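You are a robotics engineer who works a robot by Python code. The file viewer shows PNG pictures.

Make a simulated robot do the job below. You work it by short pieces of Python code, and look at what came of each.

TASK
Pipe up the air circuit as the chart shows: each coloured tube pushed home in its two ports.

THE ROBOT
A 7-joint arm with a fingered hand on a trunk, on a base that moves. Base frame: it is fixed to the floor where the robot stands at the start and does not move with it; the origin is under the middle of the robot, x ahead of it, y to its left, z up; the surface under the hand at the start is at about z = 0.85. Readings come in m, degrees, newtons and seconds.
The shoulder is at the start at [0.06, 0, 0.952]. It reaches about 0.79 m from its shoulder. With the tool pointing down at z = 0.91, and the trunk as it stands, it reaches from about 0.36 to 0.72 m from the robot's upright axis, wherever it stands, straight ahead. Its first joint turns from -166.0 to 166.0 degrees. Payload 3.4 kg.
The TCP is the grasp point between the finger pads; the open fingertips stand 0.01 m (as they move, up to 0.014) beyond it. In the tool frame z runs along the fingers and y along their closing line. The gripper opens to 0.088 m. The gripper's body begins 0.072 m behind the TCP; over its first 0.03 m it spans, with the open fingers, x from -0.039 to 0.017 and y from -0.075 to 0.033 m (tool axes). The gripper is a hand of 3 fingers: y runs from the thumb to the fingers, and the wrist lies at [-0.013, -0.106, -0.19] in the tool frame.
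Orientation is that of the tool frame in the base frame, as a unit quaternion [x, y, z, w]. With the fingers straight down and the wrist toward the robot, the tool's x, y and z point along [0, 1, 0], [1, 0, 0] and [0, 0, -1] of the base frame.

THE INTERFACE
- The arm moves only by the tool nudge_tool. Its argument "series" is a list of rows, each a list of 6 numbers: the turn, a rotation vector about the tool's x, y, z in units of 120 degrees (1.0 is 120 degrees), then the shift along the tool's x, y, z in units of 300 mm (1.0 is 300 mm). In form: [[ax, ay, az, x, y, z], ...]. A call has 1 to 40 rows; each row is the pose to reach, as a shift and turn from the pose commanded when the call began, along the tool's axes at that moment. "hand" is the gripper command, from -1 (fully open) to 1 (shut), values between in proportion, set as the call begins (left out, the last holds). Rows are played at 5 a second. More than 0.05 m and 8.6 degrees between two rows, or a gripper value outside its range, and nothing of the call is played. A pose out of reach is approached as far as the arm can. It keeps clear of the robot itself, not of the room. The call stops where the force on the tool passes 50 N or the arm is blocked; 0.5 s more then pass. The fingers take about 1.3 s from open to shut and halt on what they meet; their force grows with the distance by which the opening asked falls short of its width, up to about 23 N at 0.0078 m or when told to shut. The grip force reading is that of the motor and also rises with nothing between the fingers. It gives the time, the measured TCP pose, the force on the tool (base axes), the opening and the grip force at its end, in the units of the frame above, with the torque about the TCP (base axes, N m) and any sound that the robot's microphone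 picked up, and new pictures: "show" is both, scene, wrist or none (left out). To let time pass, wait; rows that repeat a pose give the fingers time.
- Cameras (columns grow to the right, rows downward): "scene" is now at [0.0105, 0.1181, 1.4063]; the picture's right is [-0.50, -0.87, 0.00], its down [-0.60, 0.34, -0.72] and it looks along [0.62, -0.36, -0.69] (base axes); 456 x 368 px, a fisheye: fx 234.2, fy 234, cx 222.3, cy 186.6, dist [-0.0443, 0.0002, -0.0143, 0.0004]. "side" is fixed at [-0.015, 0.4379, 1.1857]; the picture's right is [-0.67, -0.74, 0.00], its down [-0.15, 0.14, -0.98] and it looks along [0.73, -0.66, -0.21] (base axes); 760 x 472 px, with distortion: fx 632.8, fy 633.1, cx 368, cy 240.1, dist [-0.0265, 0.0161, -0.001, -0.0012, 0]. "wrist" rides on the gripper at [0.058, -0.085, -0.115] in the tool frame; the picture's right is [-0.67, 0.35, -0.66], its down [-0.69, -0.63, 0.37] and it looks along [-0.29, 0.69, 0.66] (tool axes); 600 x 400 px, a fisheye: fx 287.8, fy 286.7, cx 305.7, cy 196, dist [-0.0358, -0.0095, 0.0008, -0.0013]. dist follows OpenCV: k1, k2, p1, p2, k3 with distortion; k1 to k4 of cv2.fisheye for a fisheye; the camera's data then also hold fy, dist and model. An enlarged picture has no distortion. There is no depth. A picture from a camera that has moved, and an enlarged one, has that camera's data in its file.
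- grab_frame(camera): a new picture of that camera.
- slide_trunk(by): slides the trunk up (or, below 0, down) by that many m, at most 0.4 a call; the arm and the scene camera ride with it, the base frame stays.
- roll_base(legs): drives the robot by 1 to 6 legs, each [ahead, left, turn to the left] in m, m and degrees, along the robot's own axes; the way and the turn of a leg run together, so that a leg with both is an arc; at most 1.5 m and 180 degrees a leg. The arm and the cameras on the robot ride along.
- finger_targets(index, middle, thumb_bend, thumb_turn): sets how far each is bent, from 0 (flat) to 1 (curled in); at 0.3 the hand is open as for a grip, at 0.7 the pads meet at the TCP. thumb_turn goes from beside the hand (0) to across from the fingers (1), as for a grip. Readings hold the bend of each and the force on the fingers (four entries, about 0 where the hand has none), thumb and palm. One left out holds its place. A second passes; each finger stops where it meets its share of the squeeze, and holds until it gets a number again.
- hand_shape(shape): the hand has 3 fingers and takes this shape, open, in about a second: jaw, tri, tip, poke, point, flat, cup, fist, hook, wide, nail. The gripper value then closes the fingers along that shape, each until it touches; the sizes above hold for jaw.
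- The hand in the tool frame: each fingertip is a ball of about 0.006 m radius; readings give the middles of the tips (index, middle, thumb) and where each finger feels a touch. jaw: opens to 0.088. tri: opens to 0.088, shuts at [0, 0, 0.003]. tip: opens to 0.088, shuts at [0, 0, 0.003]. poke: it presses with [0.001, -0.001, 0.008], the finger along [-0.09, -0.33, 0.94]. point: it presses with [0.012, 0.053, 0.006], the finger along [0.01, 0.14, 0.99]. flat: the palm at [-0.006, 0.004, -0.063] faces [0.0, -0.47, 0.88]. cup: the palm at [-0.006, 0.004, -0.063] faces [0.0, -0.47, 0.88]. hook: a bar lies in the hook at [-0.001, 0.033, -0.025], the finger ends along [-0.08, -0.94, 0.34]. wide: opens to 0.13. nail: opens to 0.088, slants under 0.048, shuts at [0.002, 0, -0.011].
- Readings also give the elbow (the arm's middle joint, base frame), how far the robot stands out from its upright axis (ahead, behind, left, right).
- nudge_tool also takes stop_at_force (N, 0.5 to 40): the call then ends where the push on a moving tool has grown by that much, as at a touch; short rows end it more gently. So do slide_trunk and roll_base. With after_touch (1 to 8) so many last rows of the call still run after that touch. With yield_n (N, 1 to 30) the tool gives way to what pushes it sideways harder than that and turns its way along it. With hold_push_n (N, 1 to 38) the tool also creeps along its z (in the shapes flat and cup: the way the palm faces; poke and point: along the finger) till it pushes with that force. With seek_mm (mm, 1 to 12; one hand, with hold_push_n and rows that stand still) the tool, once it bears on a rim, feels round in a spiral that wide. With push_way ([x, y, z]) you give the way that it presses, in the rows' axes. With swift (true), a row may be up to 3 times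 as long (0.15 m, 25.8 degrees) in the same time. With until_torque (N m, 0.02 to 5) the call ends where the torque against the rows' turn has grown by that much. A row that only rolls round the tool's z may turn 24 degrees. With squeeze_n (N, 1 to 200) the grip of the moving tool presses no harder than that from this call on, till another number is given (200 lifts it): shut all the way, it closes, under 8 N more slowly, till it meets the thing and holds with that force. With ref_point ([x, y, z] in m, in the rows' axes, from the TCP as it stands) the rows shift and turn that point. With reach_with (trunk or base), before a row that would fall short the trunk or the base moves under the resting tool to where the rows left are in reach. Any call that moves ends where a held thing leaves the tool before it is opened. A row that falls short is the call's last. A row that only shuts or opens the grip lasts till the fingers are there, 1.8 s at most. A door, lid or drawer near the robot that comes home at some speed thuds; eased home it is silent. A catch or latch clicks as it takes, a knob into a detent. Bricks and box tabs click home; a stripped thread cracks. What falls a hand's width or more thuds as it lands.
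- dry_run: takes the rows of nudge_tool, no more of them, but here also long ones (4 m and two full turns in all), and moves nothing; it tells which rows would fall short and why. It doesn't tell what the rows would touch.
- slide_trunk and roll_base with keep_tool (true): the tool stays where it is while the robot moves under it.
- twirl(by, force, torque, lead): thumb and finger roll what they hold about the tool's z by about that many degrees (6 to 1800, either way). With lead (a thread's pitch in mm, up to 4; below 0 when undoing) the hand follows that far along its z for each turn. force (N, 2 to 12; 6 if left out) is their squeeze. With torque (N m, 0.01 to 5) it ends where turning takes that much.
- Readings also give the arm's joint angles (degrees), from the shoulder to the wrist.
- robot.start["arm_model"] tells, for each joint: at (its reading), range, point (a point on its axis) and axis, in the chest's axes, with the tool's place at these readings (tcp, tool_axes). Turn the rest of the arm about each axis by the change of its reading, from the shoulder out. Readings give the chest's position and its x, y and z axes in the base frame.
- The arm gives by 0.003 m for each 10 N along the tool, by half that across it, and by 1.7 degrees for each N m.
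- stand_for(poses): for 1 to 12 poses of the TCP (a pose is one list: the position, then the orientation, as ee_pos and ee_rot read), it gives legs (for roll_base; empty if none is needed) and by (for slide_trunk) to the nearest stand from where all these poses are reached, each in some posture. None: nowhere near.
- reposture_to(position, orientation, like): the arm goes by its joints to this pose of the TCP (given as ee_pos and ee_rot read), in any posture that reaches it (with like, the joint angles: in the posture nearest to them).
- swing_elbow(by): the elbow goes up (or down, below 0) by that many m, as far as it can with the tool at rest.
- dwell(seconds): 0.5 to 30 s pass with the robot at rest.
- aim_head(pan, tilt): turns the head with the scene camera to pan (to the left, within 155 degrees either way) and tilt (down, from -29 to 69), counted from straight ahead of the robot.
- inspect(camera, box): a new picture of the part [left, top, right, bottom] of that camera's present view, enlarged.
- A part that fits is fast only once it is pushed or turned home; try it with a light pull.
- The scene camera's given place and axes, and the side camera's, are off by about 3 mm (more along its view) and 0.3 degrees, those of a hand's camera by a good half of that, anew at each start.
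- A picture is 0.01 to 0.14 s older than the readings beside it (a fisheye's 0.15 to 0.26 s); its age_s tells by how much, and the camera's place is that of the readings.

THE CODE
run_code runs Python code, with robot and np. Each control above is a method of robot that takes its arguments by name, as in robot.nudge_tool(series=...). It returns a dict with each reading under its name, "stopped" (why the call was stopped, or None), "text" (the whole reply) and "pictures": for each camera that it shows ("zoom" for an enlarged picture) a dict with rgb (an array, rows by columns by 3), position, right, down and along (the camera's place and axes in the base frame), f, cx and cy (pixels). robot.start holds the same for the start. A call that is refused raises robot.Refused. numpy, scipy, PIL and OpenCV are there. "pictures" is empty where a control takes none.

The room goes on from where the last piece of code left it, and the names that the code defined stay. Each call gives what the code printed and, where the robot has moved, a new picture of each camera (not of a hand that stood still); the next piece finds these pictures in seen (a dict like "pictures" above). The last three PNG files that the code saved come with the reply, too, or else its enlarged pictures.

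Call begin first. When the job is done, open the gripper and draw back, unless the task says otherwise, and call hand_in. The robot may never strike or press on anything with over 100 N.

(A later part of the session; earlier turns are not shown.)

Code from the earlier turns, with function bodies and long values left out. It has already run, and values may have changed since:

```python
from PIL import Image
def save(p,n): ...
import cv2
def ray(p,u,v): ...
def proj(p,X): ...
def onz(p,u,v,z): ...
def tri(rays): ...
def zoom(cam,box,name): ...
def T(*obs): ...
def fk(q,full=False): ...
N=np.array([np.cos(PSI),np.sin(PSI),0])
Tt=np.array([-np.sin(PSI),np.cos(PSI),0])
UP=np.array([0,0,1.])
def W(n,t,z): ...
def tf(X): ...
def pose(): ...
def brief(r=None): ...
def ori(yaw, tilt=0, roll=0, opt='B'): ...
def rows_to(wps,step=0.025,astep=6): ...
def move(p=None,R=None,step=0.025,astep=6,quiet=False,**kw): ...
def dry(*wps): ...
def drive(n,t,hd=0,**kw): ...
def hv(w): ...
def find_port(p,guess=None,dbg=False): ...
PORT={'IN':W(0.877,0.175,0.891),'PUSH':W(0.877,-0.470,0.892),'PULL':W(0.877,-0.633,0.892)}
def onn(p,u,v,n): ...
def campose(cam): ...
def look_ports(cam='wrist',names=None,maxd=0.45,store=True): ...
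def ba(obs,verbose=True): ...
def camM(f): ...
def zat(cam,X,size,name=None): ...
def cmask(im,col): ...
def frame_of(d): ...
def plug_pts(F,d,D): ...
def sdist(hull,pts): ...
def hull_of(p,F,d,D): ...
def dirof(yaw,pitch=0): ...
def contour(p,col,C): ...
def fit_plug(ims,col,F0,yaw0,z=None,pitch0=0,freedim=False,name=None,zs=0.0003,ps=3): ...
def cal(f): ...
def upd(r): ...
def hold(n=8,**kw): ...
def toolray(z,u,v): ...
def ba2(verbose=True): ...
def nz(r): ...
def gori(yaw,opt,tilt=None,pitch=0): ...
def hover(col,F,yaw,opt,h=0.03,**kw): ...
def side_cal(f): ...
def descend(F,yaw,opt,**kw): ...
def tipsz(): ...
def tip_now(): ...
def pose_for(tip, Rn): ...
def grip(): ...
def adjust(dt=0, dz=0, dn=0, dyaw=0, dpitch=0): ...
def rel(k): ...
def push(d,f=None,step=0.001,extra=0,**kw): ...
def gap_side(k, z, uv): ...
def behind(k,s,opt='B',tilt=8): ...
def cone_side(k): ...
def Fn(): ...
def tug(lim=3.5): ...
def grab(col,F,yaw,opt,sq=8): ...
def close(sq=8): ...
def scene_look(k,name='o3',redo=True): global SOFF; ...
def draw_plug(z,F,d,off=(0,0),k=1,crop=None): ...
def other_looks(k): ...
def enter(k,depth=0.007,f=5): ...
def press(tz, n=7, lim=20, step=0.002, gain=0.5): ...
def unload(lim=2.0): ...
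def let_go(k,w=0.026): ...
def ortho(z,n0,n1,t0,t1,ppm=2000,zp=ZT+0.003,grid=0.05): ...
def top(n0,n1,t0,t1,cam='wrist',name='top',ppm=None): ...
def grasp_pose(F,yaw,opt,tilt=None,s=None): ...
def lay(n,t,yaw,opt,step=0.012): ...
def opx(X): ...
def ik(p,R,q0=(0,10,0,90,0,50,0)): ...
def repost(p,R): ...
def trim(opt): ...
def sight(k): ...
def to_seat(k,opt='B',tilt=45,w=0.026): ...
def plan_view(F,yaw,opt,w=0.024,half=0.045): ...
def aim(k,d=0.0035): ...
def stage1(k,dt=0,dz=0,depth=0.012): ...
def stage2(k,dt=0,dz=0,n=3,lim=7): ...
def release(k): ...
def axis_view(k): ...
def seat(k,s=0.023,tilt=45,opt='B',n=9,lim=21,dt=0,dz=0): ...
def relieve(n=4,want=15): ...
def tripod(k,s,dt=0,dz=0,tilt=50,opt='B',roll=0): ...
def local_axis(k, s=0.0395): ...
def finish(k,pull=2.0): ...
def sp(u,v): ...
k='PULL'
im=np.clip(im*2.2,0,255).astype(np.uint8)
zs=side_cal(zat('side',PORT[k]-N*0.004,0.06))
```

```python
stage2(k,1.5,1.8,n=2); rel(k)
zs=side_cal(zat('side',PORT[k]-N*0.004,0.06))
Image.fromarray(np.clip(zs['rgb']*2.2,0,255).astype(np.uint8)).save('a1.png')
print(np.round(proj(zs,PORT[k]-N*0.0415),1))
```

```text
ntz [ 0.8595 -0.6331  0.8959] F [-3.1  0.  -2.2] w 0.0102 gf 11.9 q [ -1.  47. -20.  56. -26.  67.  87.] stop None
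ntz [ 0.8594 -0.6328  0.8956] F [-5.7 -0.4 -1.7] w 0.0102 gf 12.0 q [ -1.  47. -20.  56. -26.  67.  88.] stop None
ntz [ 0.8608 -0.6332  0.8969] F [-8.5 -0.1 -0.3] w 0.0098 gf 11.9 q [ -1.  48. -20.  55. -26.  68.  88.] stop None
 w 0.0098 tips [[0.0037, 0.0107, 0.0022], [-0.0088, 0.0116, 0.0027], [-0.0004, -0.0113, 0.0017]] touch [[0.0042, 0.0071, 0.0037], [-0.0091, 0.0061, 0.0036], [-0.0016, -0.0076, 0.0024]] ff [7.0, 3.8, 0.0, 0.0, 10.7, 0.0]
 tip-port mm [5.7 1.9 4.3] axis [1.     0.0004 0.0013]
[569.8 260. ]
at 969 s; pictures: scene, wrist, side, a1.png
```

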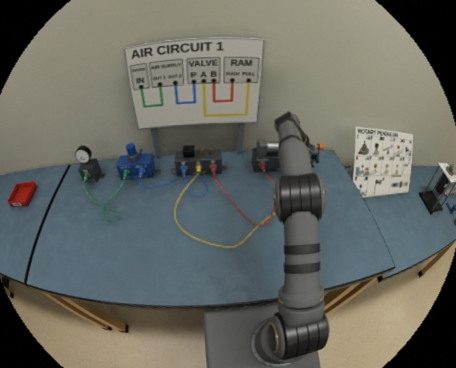

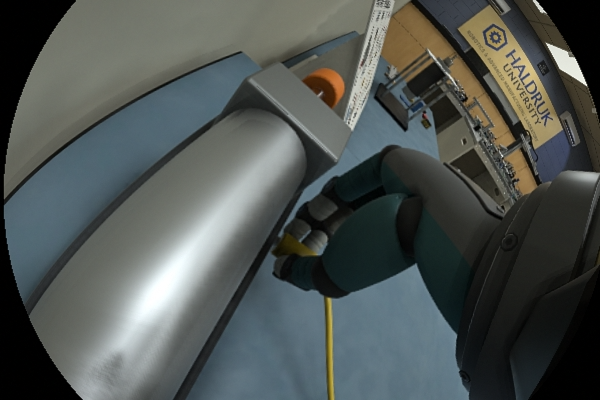

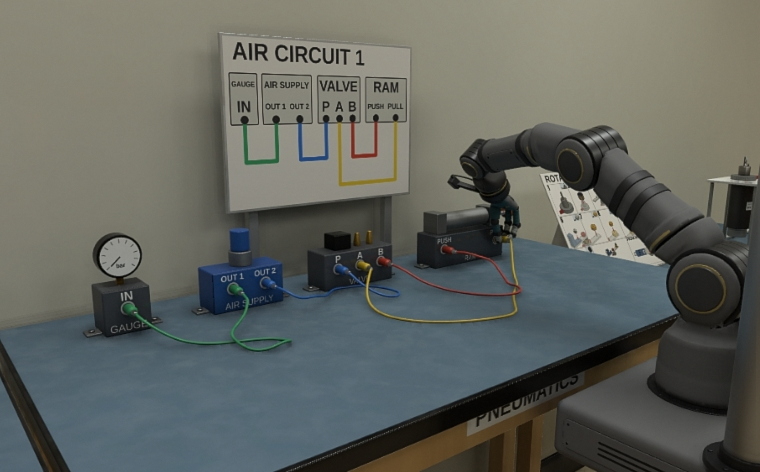

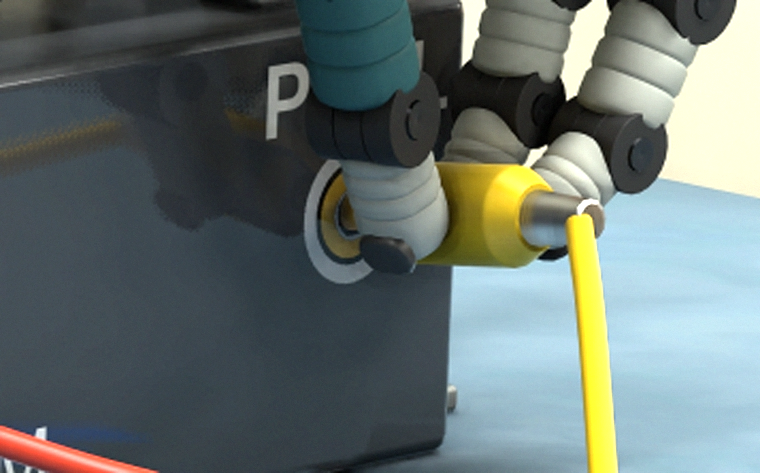

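```python
r=push(-N*0.0025-UP*0.001,f=12,step=0.0007,extra=1)
r=push(-UP*0.0025,f=8,step=0.0006,extra=2); rel(k); grip()
def look():
    zs=side_cal(zat('side',PORT[k]-N*0.004,0.06))
    im=np.ascontiguousarray(np.clip(zs['rgb']*2.0,0,255).astype(np.uint8))
    for s in (0.0355,0.0415,0.045):
        u,v=proj(zs,PORT[k]-N*s); cv2.drawMarker(im,(int(u+2),int(v)),(255,0,0),cv2.MARKER_CROSS,8)
    Image.fromarray(im).save('a1.png')
look()
```

```text
ntz [ 0.86   -0.6318  0.8968] F [-4.4 -0.5 -0.4] w 0.0098 gf 11.7 q [ -1.  47. -20.  56. -26.  67.  88.] stop None
ntz [ 0.8614 -0.6325  0.8947] F [-4.  -1.3  0.1] w 0.0098 gf 12.5 q [ -1.  47. -20.  56. -26.  67.  88.] stop None
 tip-port mm [6.2 2.6 2.2] axis [1.     0.0027 0.0071]
 w 0.0098 tips [[0.0037, 0.0107, 0.0022], [-0.0088, 0.0116, 0.0027], [-0.0004, -0.0113, 0.0017]] touch [[0.0044, 0.0068, 0.0042], [-0.0094, 0.0066, 0.0034], [-0.0003, -0.0083, 0.0023]] ff [8.9, 3.3, 0.1, 0.1, 11.3, 0.1]
at 972 s; pictures: scene, wrist, side, a1.png
```

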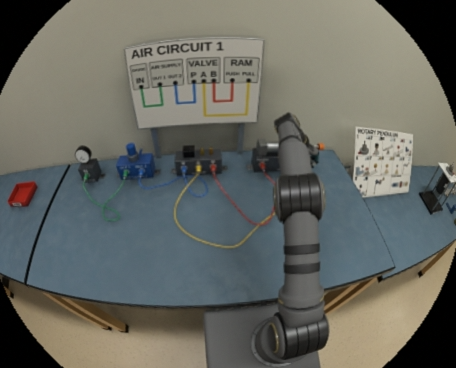

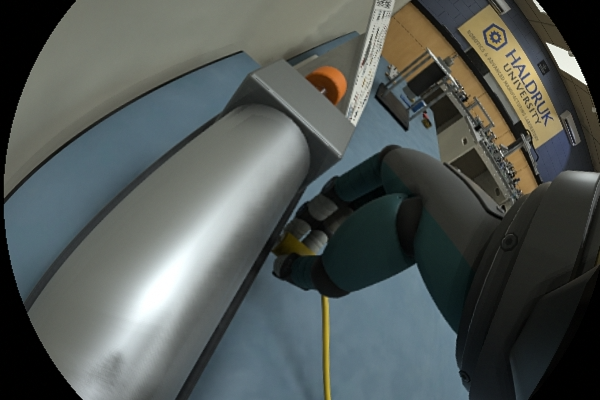

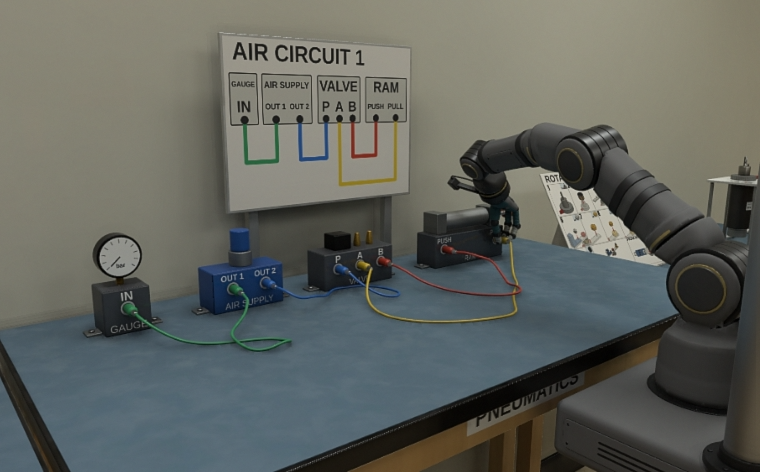

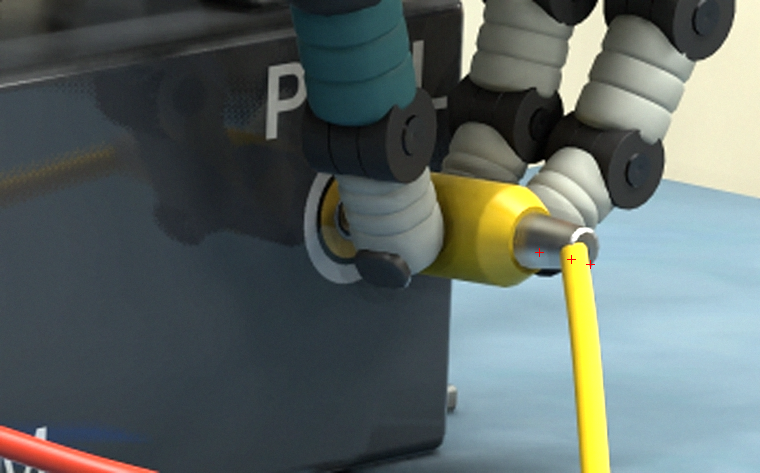

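```python
r=push(-UP*0.0014,f=8,step=0.0006,extra=1)
r=push(N*0.003-UP*0.0003,f=7,step=0.0007,extra=1); rel(k); grip(); look()
```

```text
ntz [ 0.86   -0.6318  0.8918] F [-2.6 -0.1  2.2] w 0.0098 gf 12.5 q [ -1.  47. -20.  57. -26.  66.  88.] stop None
ntz [ 0.8619 -0.6329  0.8914] F [-4.8 -1.1  1. ] w 0.0092 gf 11.8 q [ -1.  48. -20.  55. -26.  67.  88.] stop None
 tip-port mm [ 6.8  2.2 -1.1] axis [1.     0.0027 0.0071]
 w 0.0092 tips [[0.0044, 0.011, 0.0024], [-0.0081, 0.0114, 0.0027], [-0.0007, -0.0123, 0.0018]] touch [[0.0044, 0.0061, 0.0029], [-0.0083, 0.0077, 0.0028], [-0.0011, -0.0078, 0.0027]] ff [8.6, 3.5, 0.1, 0.0, 11.2, 0.0]
at 975 s; pictures: scene, wrist, side, a1.png
```

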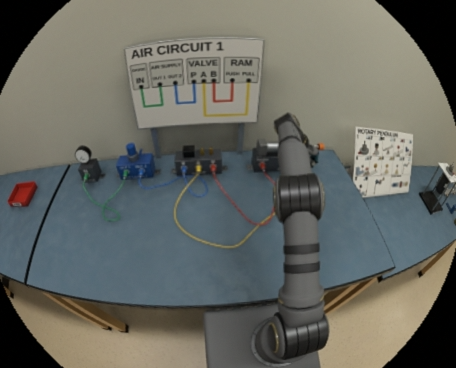

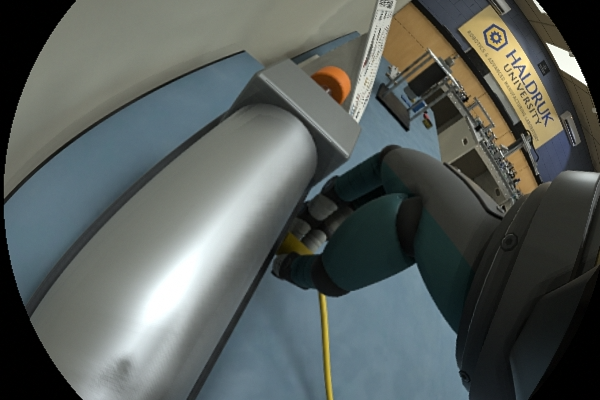

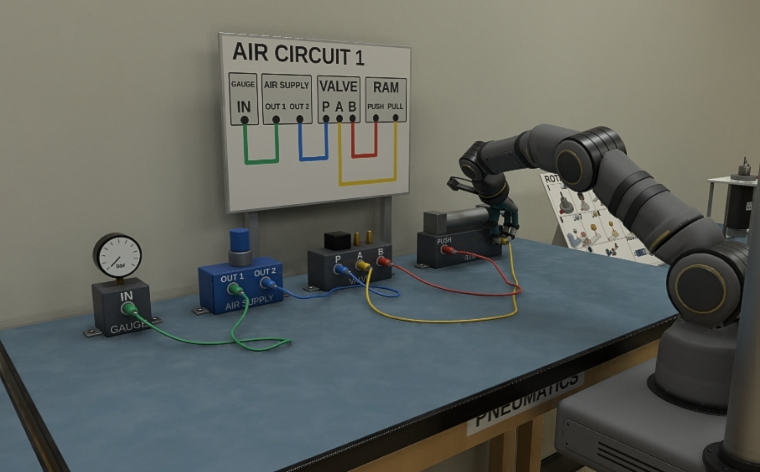

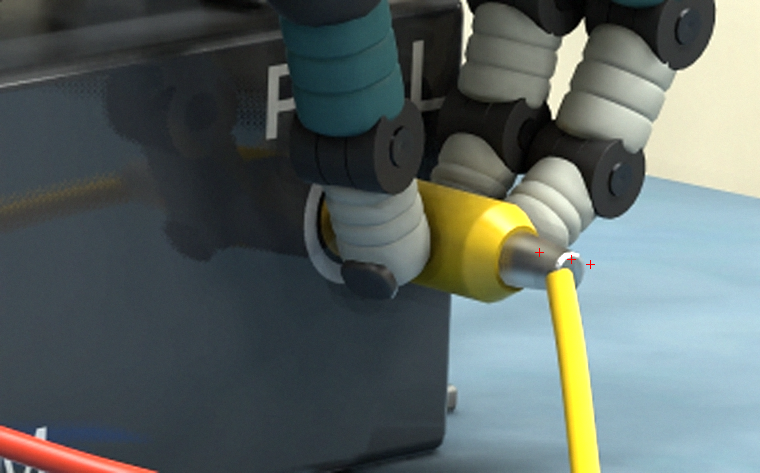

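```python
r=push(N*0.002+UP*0.0005,f=5,step=0.0007,extra=1)
release(k)
to_seat(k,'A')
local_axis(k,0.0415)
```

```text
ntz [ 0.8642 -0.632   0.8941] F [-7.  -1.5  1.2] w 0.0092 gf 11.9 q [ -1.  48. -20.  54. -26.  67.  88.] stop None
ntz [ 0.864  -0.6334  0.8938] F [-2.4 -0.2  1. ] w 0.0089 gf 11.9 q [ -1.  48. -20.  55. -26.  67.  88.] stop None
ntz [ 0.8645 -0.6326  0.8931] F [-0.1  1.  -0.2] w 0.0234 gf 0.0 q [ -1.  48. -20.  55. -26.  67.  88.] stop None
 tips [[0.0054, 0.0193, 0.0042], [-0.0088, 0.0195, 0.0044], [0.0, -0.0201, 0.003]] touch None ff [0.0, 0.1, 0.0, 0.1, 0.1, 0.0]
ntz [ 0.8375 -0.6316  0.9219] F [0.3 0.  0.8] w 0.0234 gf 0.2 q [ -3.  40. -21.  64. -27.  66.  87.] stop None
ntz [ 0.8374 -0.6315  0.922 ] F [-0.6 -0.5  0.3] w 0.0262 gf 0.0 q [ -3.  40. -21.  64. -27.  66.  87.] stop None
 tips [[0.0075, 0.0203, 0.0026], [-0.0077, 0.0188, 0.0041], [0.0, -0.0194, 0.0023]] touch None ff [0.0, 0.0, 0.1, 0.1, 0.0, 0.0]
every row is in reach
fingertips at the last pose, as now bent (base frame): [[0.809, -0.726, 0.894], [0.8, -0.725, 0.883], [0.807, -0.688, 0.89]]
ntz [ 0.8403 -0.6344  0.9268] F [-0.  -0.9  0.2] w 0.026 gf 0.2 q [-23.  24. -43. 104. -51.  18. 139.] stop None
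 wrist px per mm t [-2.8  6.7] z [-0.2 -4.3] n [-7.4 -2.4] axis px [437. 312.]
 side px per mm t [-4.6  0.9] z [ 0.3 -6.8] n [-5.4 -1.2] axis px [486. 237.]
at 986 s; pictures: scene, wrist, side, g1.png, g2.png
```

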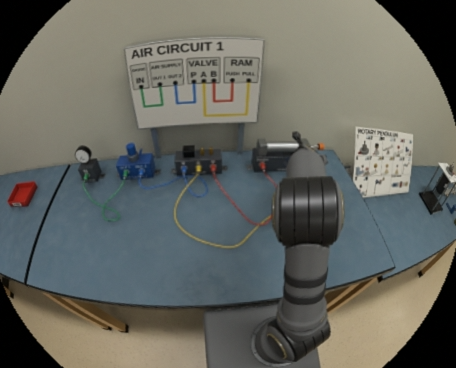

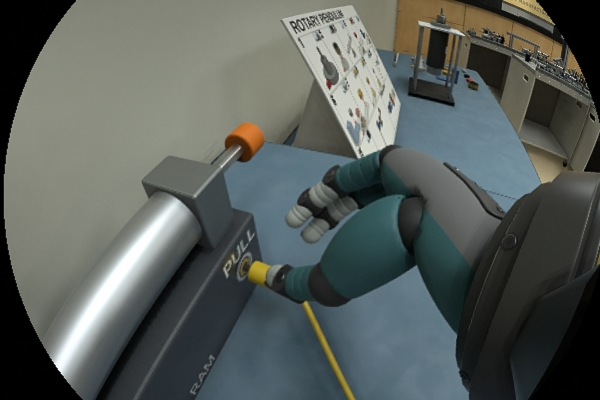

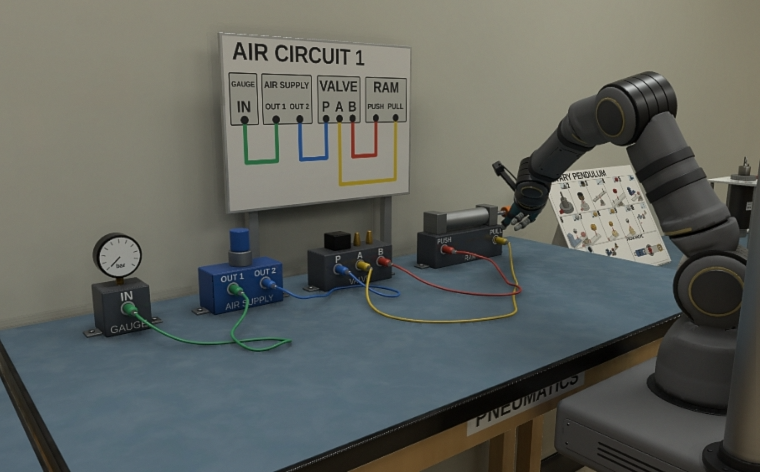

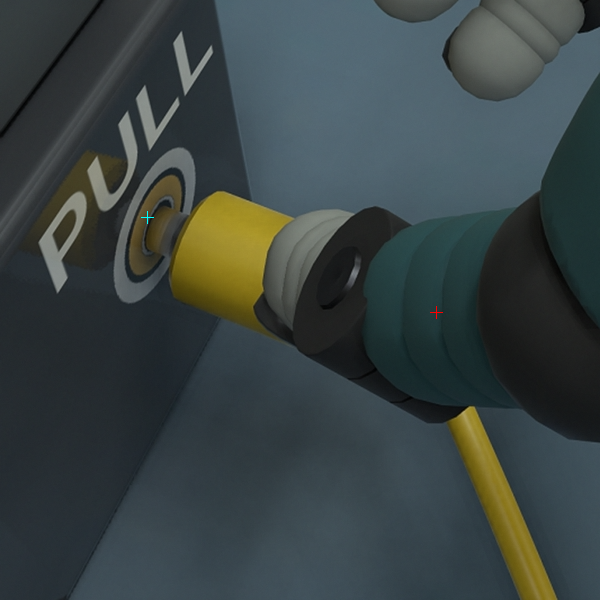

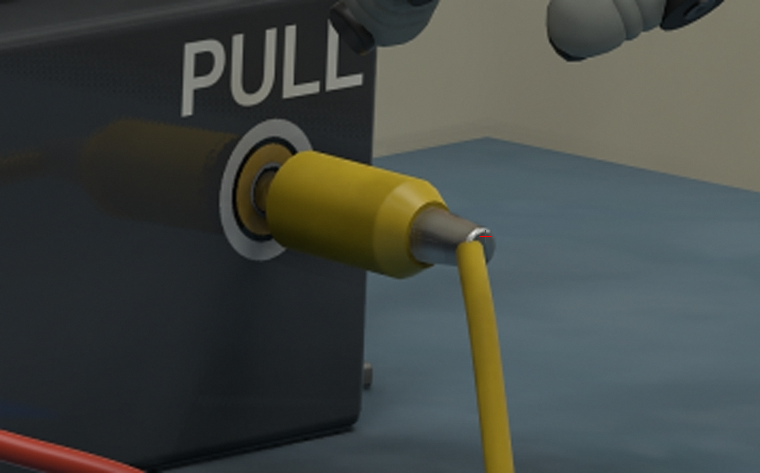

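```python
tripod(k,0.0262,1.2,0.3,tilt=46,opt='A')
r=hold(8,hand=1,squeeze_n=10); grip()
local_axis(k,0.0415)
```

```text
ntz [ 0.8519 -0.6328  0.8934] F [-0.7  0.7  0.6] w 0.026 gf 0.2 q [-26.  32. -48. 103. -52.  11. 148.] stop None
ntz [ 0.8524 -0.6341  0.8909] F [-0.9  0.6 -0.3] w 0.026 gf 0.1 q [-27.  33. -49. 104. -53.  10. 149.] stop None
ntz [ 0.8525 -0.6337  0.8908] F [-0.9 -0.4  0.1] w 0.0107 gf 9.9 q [-27.  33. -49. 104. -53.  10. 149.] stop None
 tips [[0.0081, 0.0108, 0.0031], [-0.0079, 0.0081, 0.0032], [0.0, -0.0118, 0.0021]] touch [[0.0064, 0.006, 0.0043], [-0.0049, 0.0045, 0.0033], [0.0007, -0.0073, 0.002]] ff [4.5, 3.5, 0.0, 0.0, 8.1, 0.0]
 w 0.0107 tips [[0.0081, 0.0108, 0.0031], [-0.0079, 0.0081, 0.0032], [0.0, -0.0118, 0.0021]] touch [[0.0064, 0.006, 0.0043], [-0.0049, 0.0045, 0.0033], [0.0007, -0.0073, 0.002]] ff [4.5, 3.5, 0.0, 0.0, 8.1, 0.0]
 wrist px per mm t [-2.6  6.3] z [ 0.  -5.1] n [-7.8 -2.2] axis px [433. 315.]
 side px per mm t [-4.6  0.9] z [ 0.3 -6.8] n [-5.4 -1.2] axis px [486. 237.]
at 992 s; pictures: scene, wrist, side, g1.png, g2.png
```

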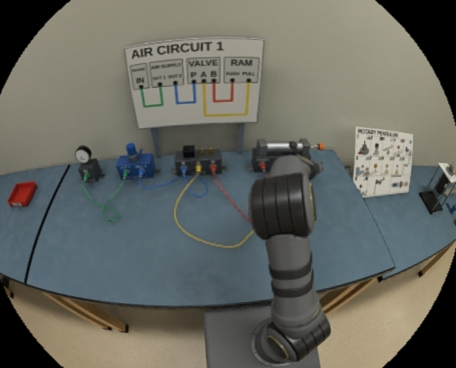

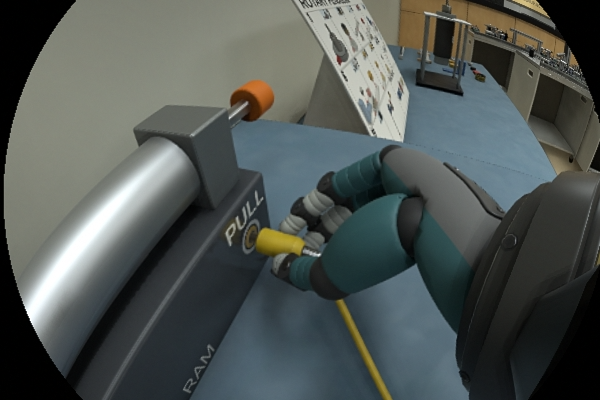

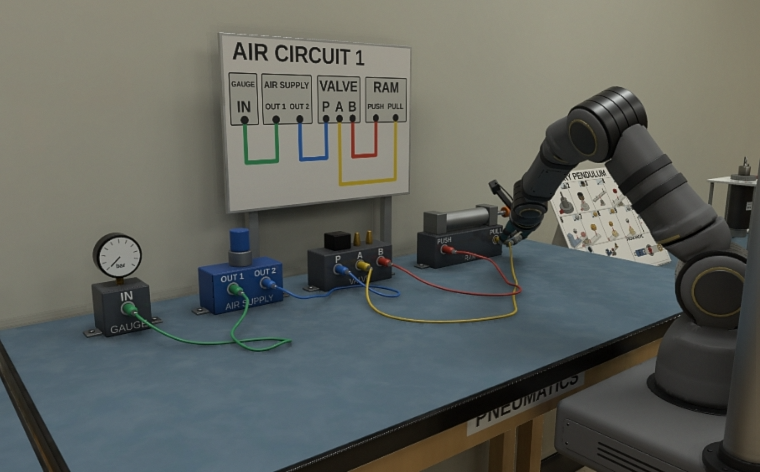

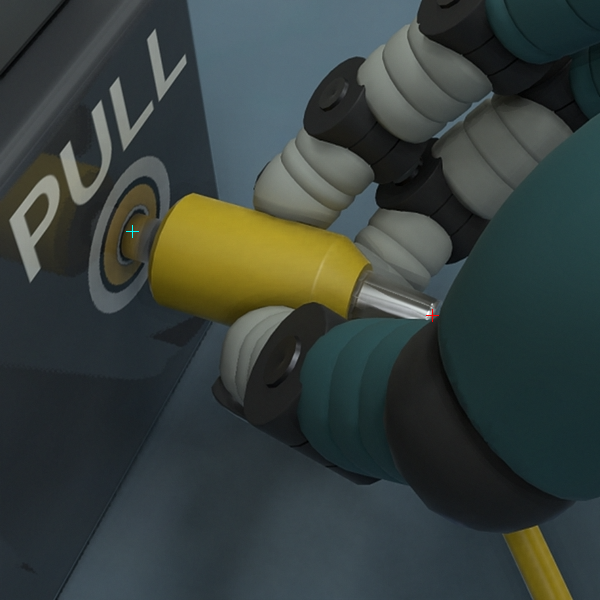

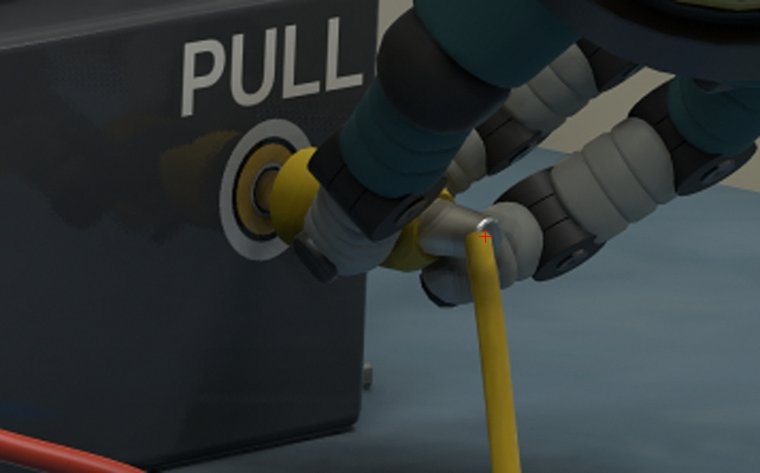

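```python
r=push(Tt*0.001-UP*0.0005+N*0.0005,f=6,step=0.0006,extra=1)
r=hold(6,hand=1,squeeze_n=22); grip()
local_axis(k,0.0415)
```

```text
ntz [ 0.8517 -0.6337  0.8906] F [ 0.2 -0.4  0.4] w 0.0106 gf 9.4 q [-27.  33. -50. 104. -53.  10. 149.] stop None
ntz [ 0.8498 -0.6336  0.8896] F [-3.8  0.6 -0.3] w 0.0008 gf 22.1 q [-27.  33. -50. 104. -53.  10. 149.] stop None
 tips [[0.0144, 0.0105, 0.0048], [-0.0079, -0.0036, -0.0008], [0.001, -0.0087, 0.0017]] touch [[0.0133, 0.0086, 0.0056], [-0.0039, -0.0016, -0.0003], [0.0003, -0.0059, 0.001]] ff [14.2, 4.8, 0.0, 0.0, 20.0, 0.0]
 w 0.0008 tips [[0.0144, 0.0105, 0.0048], [-0.0079, -0.0036, -0.0008], [0.001, -0.0087, 0.0017]] touch [[0.0133, 0.0086, 0.0056], [-0.0039, -0.0016, -0.0003], [0.0003, -0.0059, 0.001]] ff [14.2, 4.8, 0.0, 0.0, 20.0, 0.0]
 wrist px per mm t [-2.6  6.3] z [-0.  -5.1] n [-7.8 -2.2] axis px [436. 317.]
 side px per mm t [-4.6  0.9] z [ 0.3 -6.8] n [-5.4 -1.2] axis px [486. 237.]
at 995 s; pictures: scene, wrist, side, g1.png, g2.png
```

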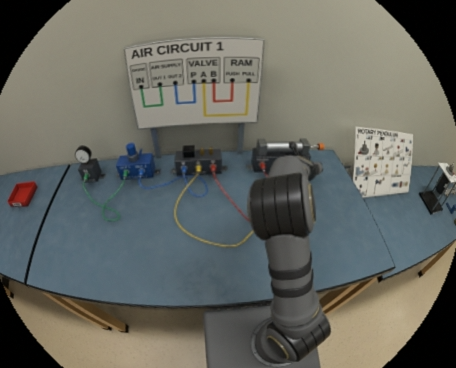

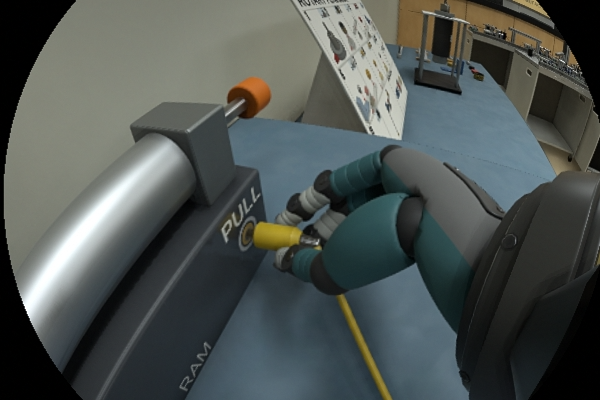

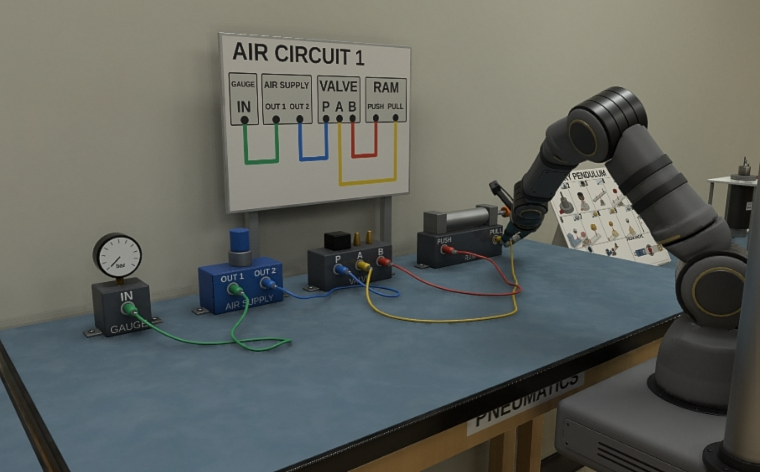

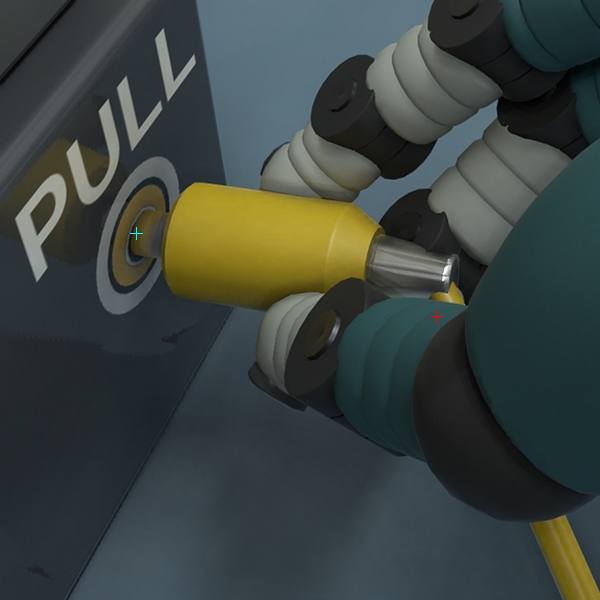

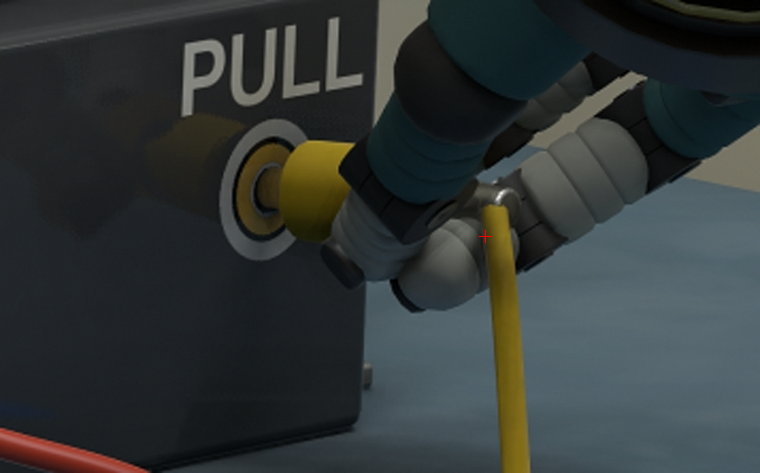

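```python
r=hold(6,hand=hv(0.024))
local_axis(k,0.0425)
```

```text
ntz [ 0.8505 -0.6322  0.8914] F [-0.8 -0.2  0.3] w 0.023 gf 0.1 q [-27.  33. -50. 104. -53.  10. 149.] stop None
 tips [[0.0075, 0.0179, 0.0041], [-0.0078, 0.0182, 0.0027], [0.0, -0.0187, 0.0033]] touch None ff [0.0, 0.0, 0.0, 0.0, 0.0, 0.0]
 wrist px per mm t [-2.6  6.3] z [ 0.  -5.1] n [-7.8 -2.2] axis px [442. 319.]
 side px per mm t [-4.6  0.9] z [ 0.3 -6.8] n [-5.4 -1.2] axis px [491. 238.]
at 997 s; pictures: scene, wrist, side, g1.png, g2.png
```

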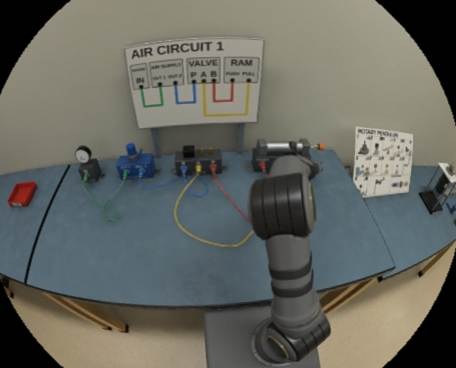

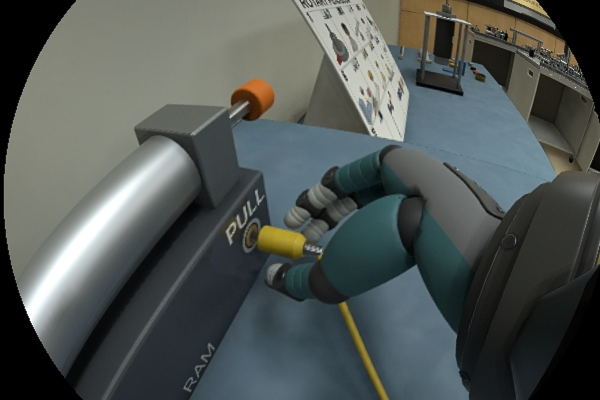

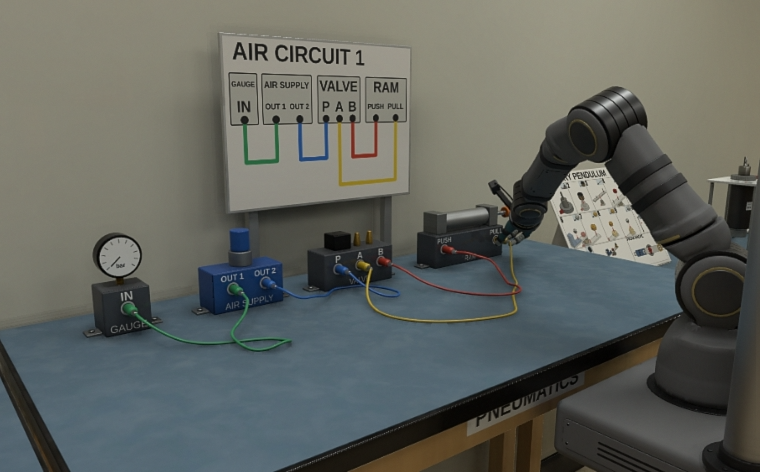

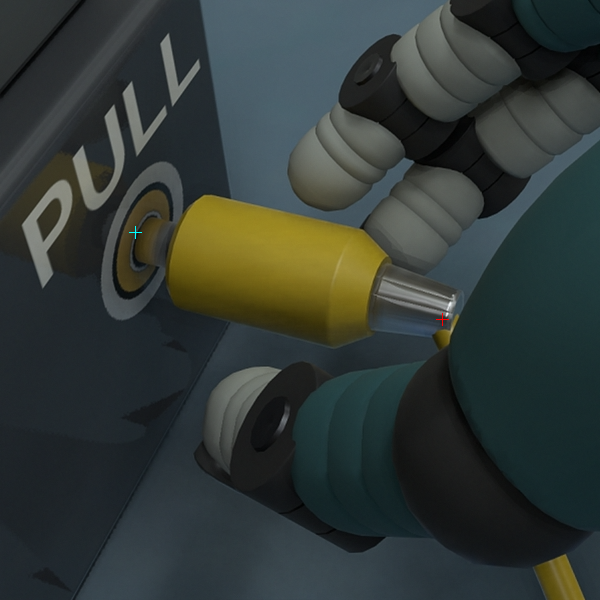

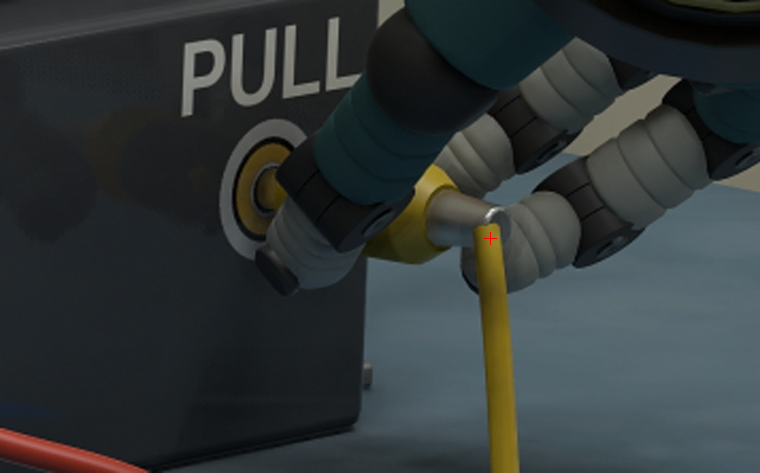

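```python
r=push(UP*0.0022+N*0.001-Tt*0.0005,f=5,step=0.0007,extra=2)
r=hold(8,hand=1,squeeze_n=11); grip()
local_axis(k,0.0425)
```

```text
ntz [ 0.8535 -0.6326  0.8939] F [-0.2  0.1  0.1] w 0.023 gf 0.1 q [-26.  32. -48. 103. -52.  11. 148.] stop None
ntz [ 0.8534 -0.6327  0.8938] F [ 1.1 -0.   0.7] w 0.0075 gf 11.4 q [-26.  33. -49. 103. -52.  10. 148.] stop None
 tips [[0.0069, 0.0085, 0.0042], [-0.0065, 0.009, 0.0036], [-0.0005, -0.0116, 0.0013]] touch [[0.0064, 0.0057, 0.0046], [-0.0055, 0.0058, 0.0022], [0.0003, -0.0082, 0.0023]] ff [6.7, 5.2, 0.0, 0.0, 10.1, 0.0]
 w 0.0075 tips [[0.0069, 0.0085, 0.0042], [-0.0065, 0.009, 0.0036], [-0.0005, -0.0116, 0.0013]] touch [[0.0064, 0.0057, 0.0046], [-0.0055, 0.0058, 0.0022], [0.0003, -0.0082, 0.0023]] ff [6.7, 5.2, 0.0, 0.0, 10.1, 0.0]
 wrist px per mm t [-2.5  6.4] z [ 0.1 -5. ] n [-7.8 -2.2] axis px [441. 320.]
 side px per mm t [-4.6  0.9] z [ 0.3 -6.8] n [-5.4 -1.2] axis px [491. 238.]
at 1001 s; pictures: scene, wrist, side, g1.png, g2.png
```

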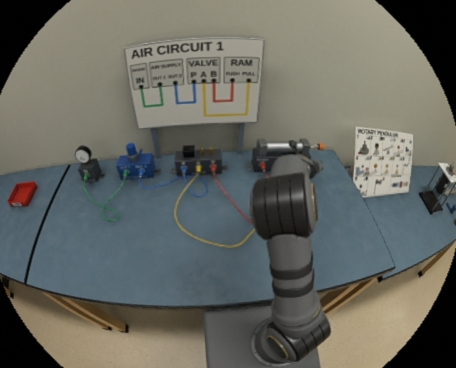

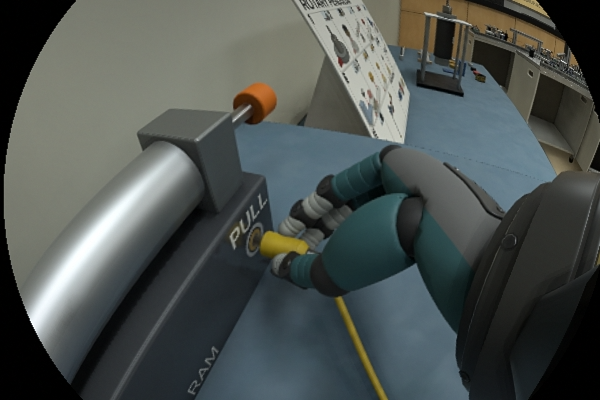

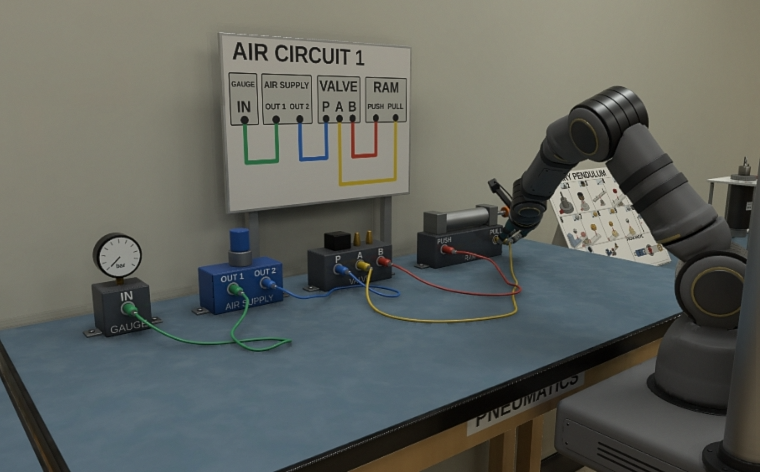

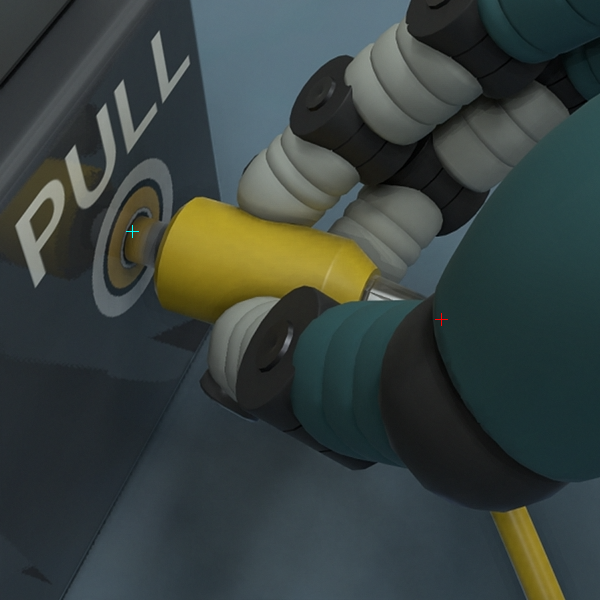

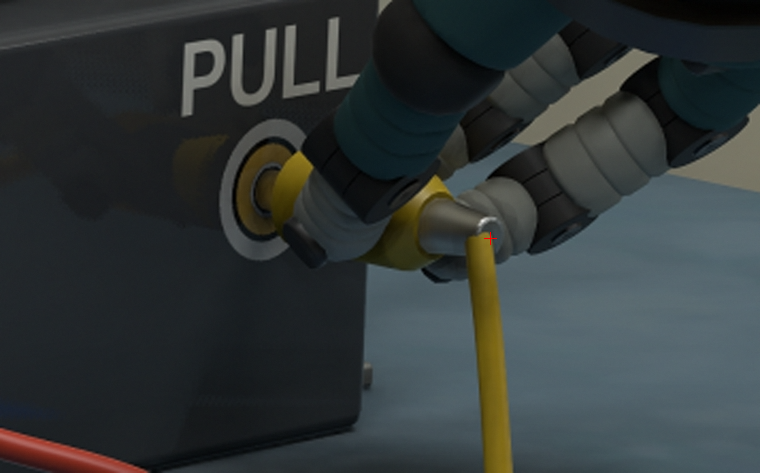

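```python
r=hold(6,hand=1,squeeze_n=21); grip()
local_axis(k,0.0415)
```

```text
ntz [ 0.8534 -0.6327  0.894 ] F [ 2.2 -0.7  1.6] w 0.0058 gf 20.9 q [-26.  33. -49. 103. -52.  10. 148.] stop None
 tips [[0.0074, 0.0084, 0.0036], [-0.0085, 0.0093, 0.0036], [-0.0001, -0.0105, 0.0021]] touch [[0.007, 0.0059, 0.0053], [-0.0073, 0.0059, 0.0021], [-0.0002, -0.0068, 0.0034]] ff [11.2, 9.1, 0.0, 0.0, 20.0, 0.0]
 w 0.0058 tips [[0.0074, 0.0084, 0.0036], [-0.0085, 0.0093, 0.0036], [-0.0001, -0.0105, 0.0021]] touch [[0.007, 0.0059, 0.0053], [-0.0073, 0.0059, 0.0021], [-0.0002, -0.0068, 0.0034]] ff [11.2, 9.1, 0.0, 0.0, 20.0, 0.0]
 wrist px per mm t [-2.5  6.4] z [ 0.1 -5. ] n [-7.8 -2.2] axis px [434. 316.]
 side px per mm t [-4.6  0.9] z [ 0.3 -6.8] n [-5.4 -1.2] axis px [486. 237.]
at 1002 s; pictures: scene, wrist, side, g1.png, g2.png
```

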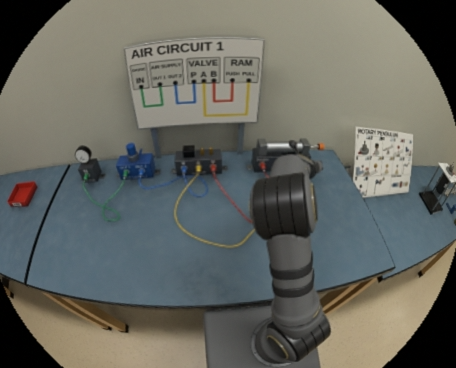

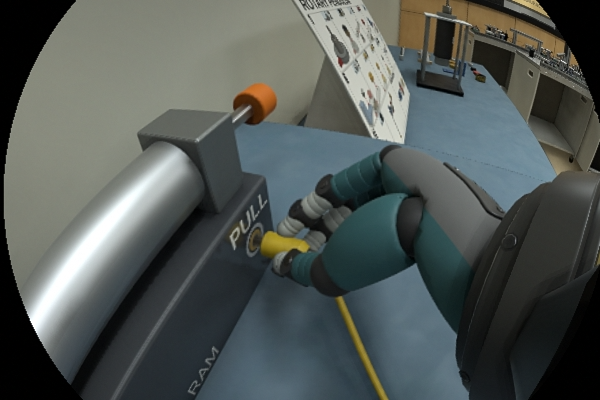

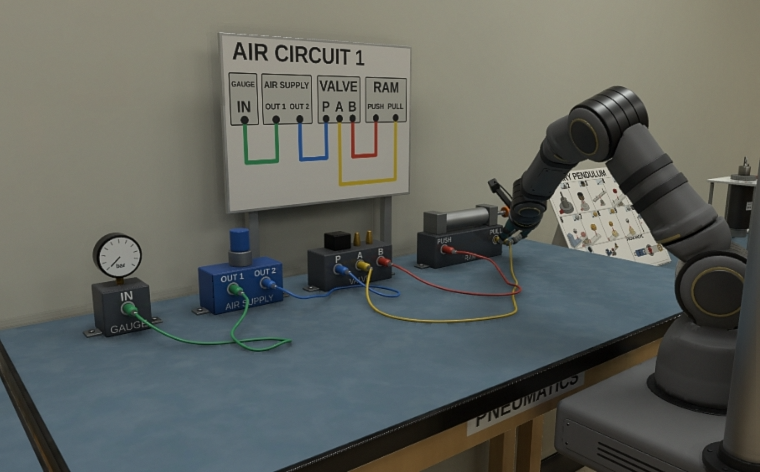

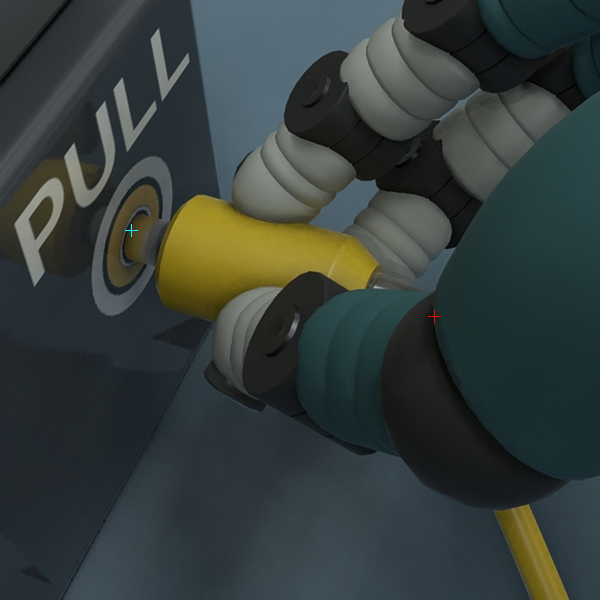

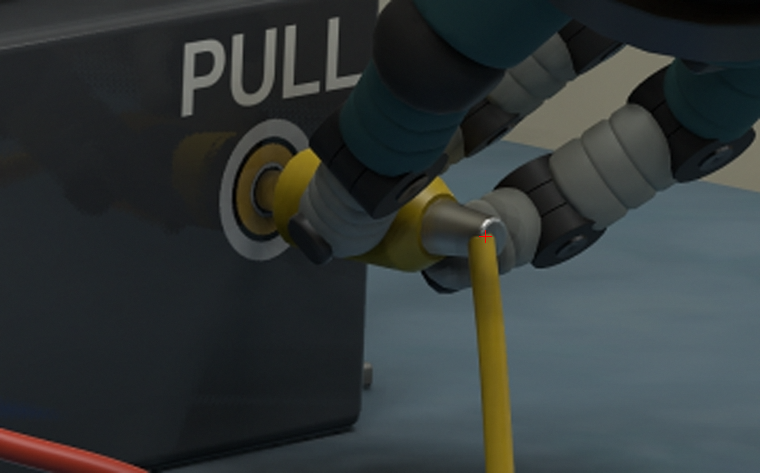

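```python
r=push(N*0.017+Tt*0.001-UP*0.002,f=24,step=0.001,extra=1); print('snap' in r['text']); grip(); local_axis(k,0.0355)
```

```text
>> heard: snap
ntz [ 0.8633 -0.6328  0.8944] F [-14.4   1.    5.5] w 0.0065 gf 20.5 q [-23.  34. -45. 100. -50.  12. 146.] stop None
True
 w 0.0065 tips [[0.0081, 0.0059, 0.0026], [-0.0085, 0.0093, 0.0036], [-0.0031, -0.01, 0.0023]] touch [[0.0057, 0.0038, 0.004], [-0.0082, 0.0058, 0.0015], [-0.003, -0.0086, 0.0023]] ff [14.6, 12.4, 0.0, 0.0, 22.7, 0.1]
 wrist px per mm t [-2.3  6.4] z [ 0.2 -4.9] n [-7.8 -2.2] axis px [381. 303.]
 side px per mm t [-4.6  0.9] z [ 0.3 -6.8] n [-5.4 -1.2] axis px [453. 230.]
at 1006 s; pictures: scene, wrist, side, g1.png, g2.png
```

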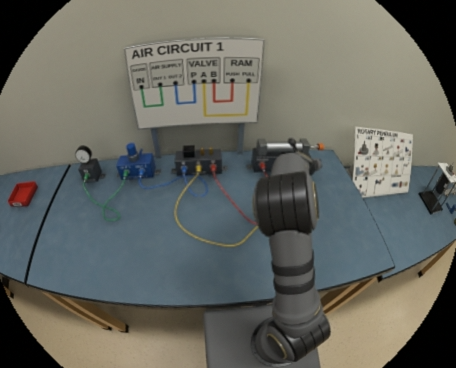

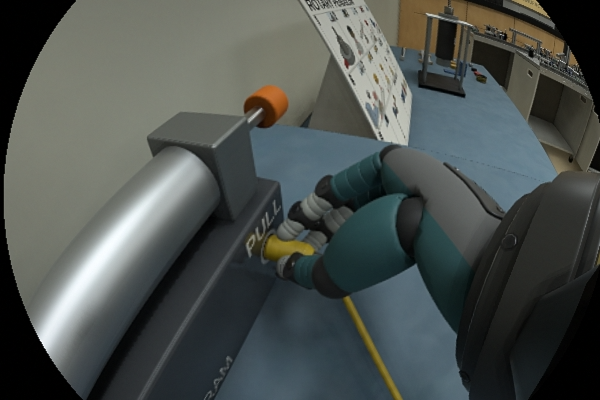

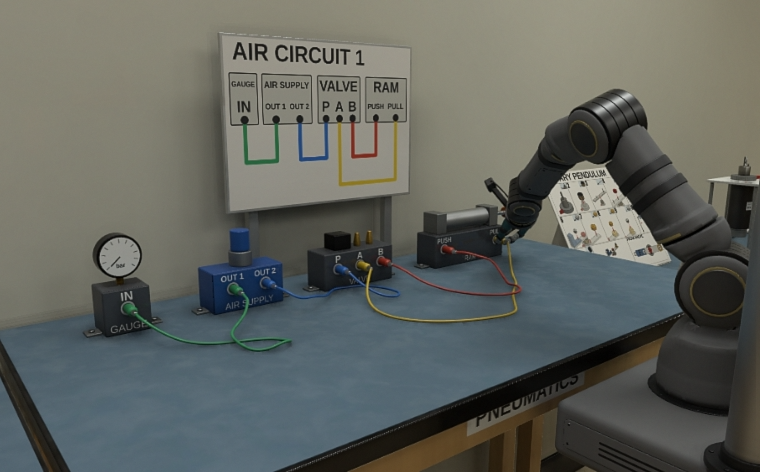

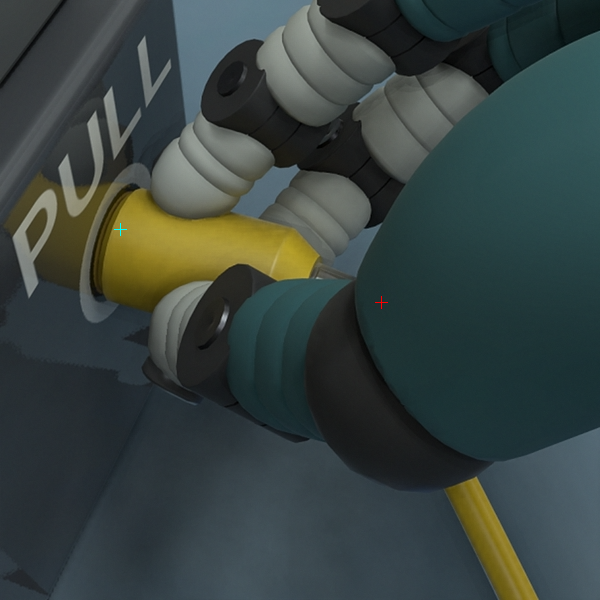

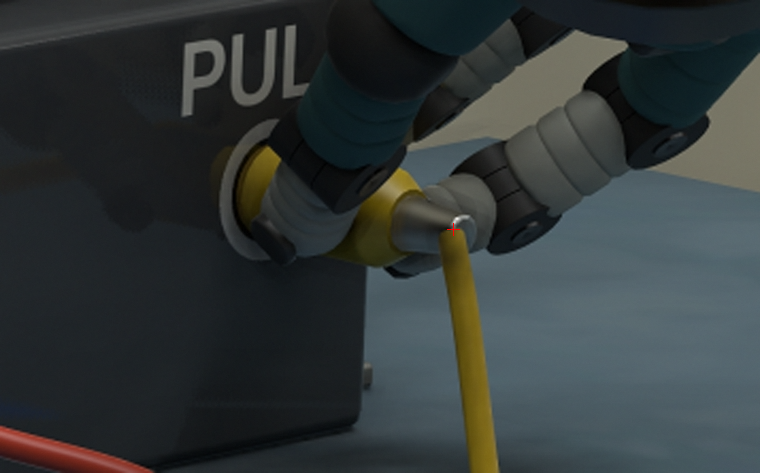

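```python
r=push(N*0.004+Tt*0.0006+UP*0.0004,f=10,step=0.001,extra=1); grip(); local_axis(k,0.0355)
```

```text
ntz [ 0.8648 -0.6347  0.8946] F [-19.6  -0.3   5.5] w 0.0051 gf 21.0 q [-21.  34. -43.  99. -50.  14. 145.] stop None
 w 0.0051 tips [[0.0067, 0.0041, 0.0018], [-0.0071, 0.0091, 0.003], [-0.003, -0.0109, 0.0021]] touch [[0.0068, 0.0042, 0.0067], [-0.0064, 0.0063, 0.003], [-0.0037, -0.009, 0.0033]] ff [21.9, 9.4, 0.0, 0.1, 22.7, 0.1]
 wrist px per mm t [-2.2  6.5] z [ 0.3 -4.8] n [-7.8 -2.2] axis px [380. 300.]
 side px per mm t [-4.6  0.9] z [ 0.3 -6.8] n [-5.4 -1.2] axis px [453. 230.]
at 1007 s; pictures: scene, wrist, side, g1.png, g2.png
```

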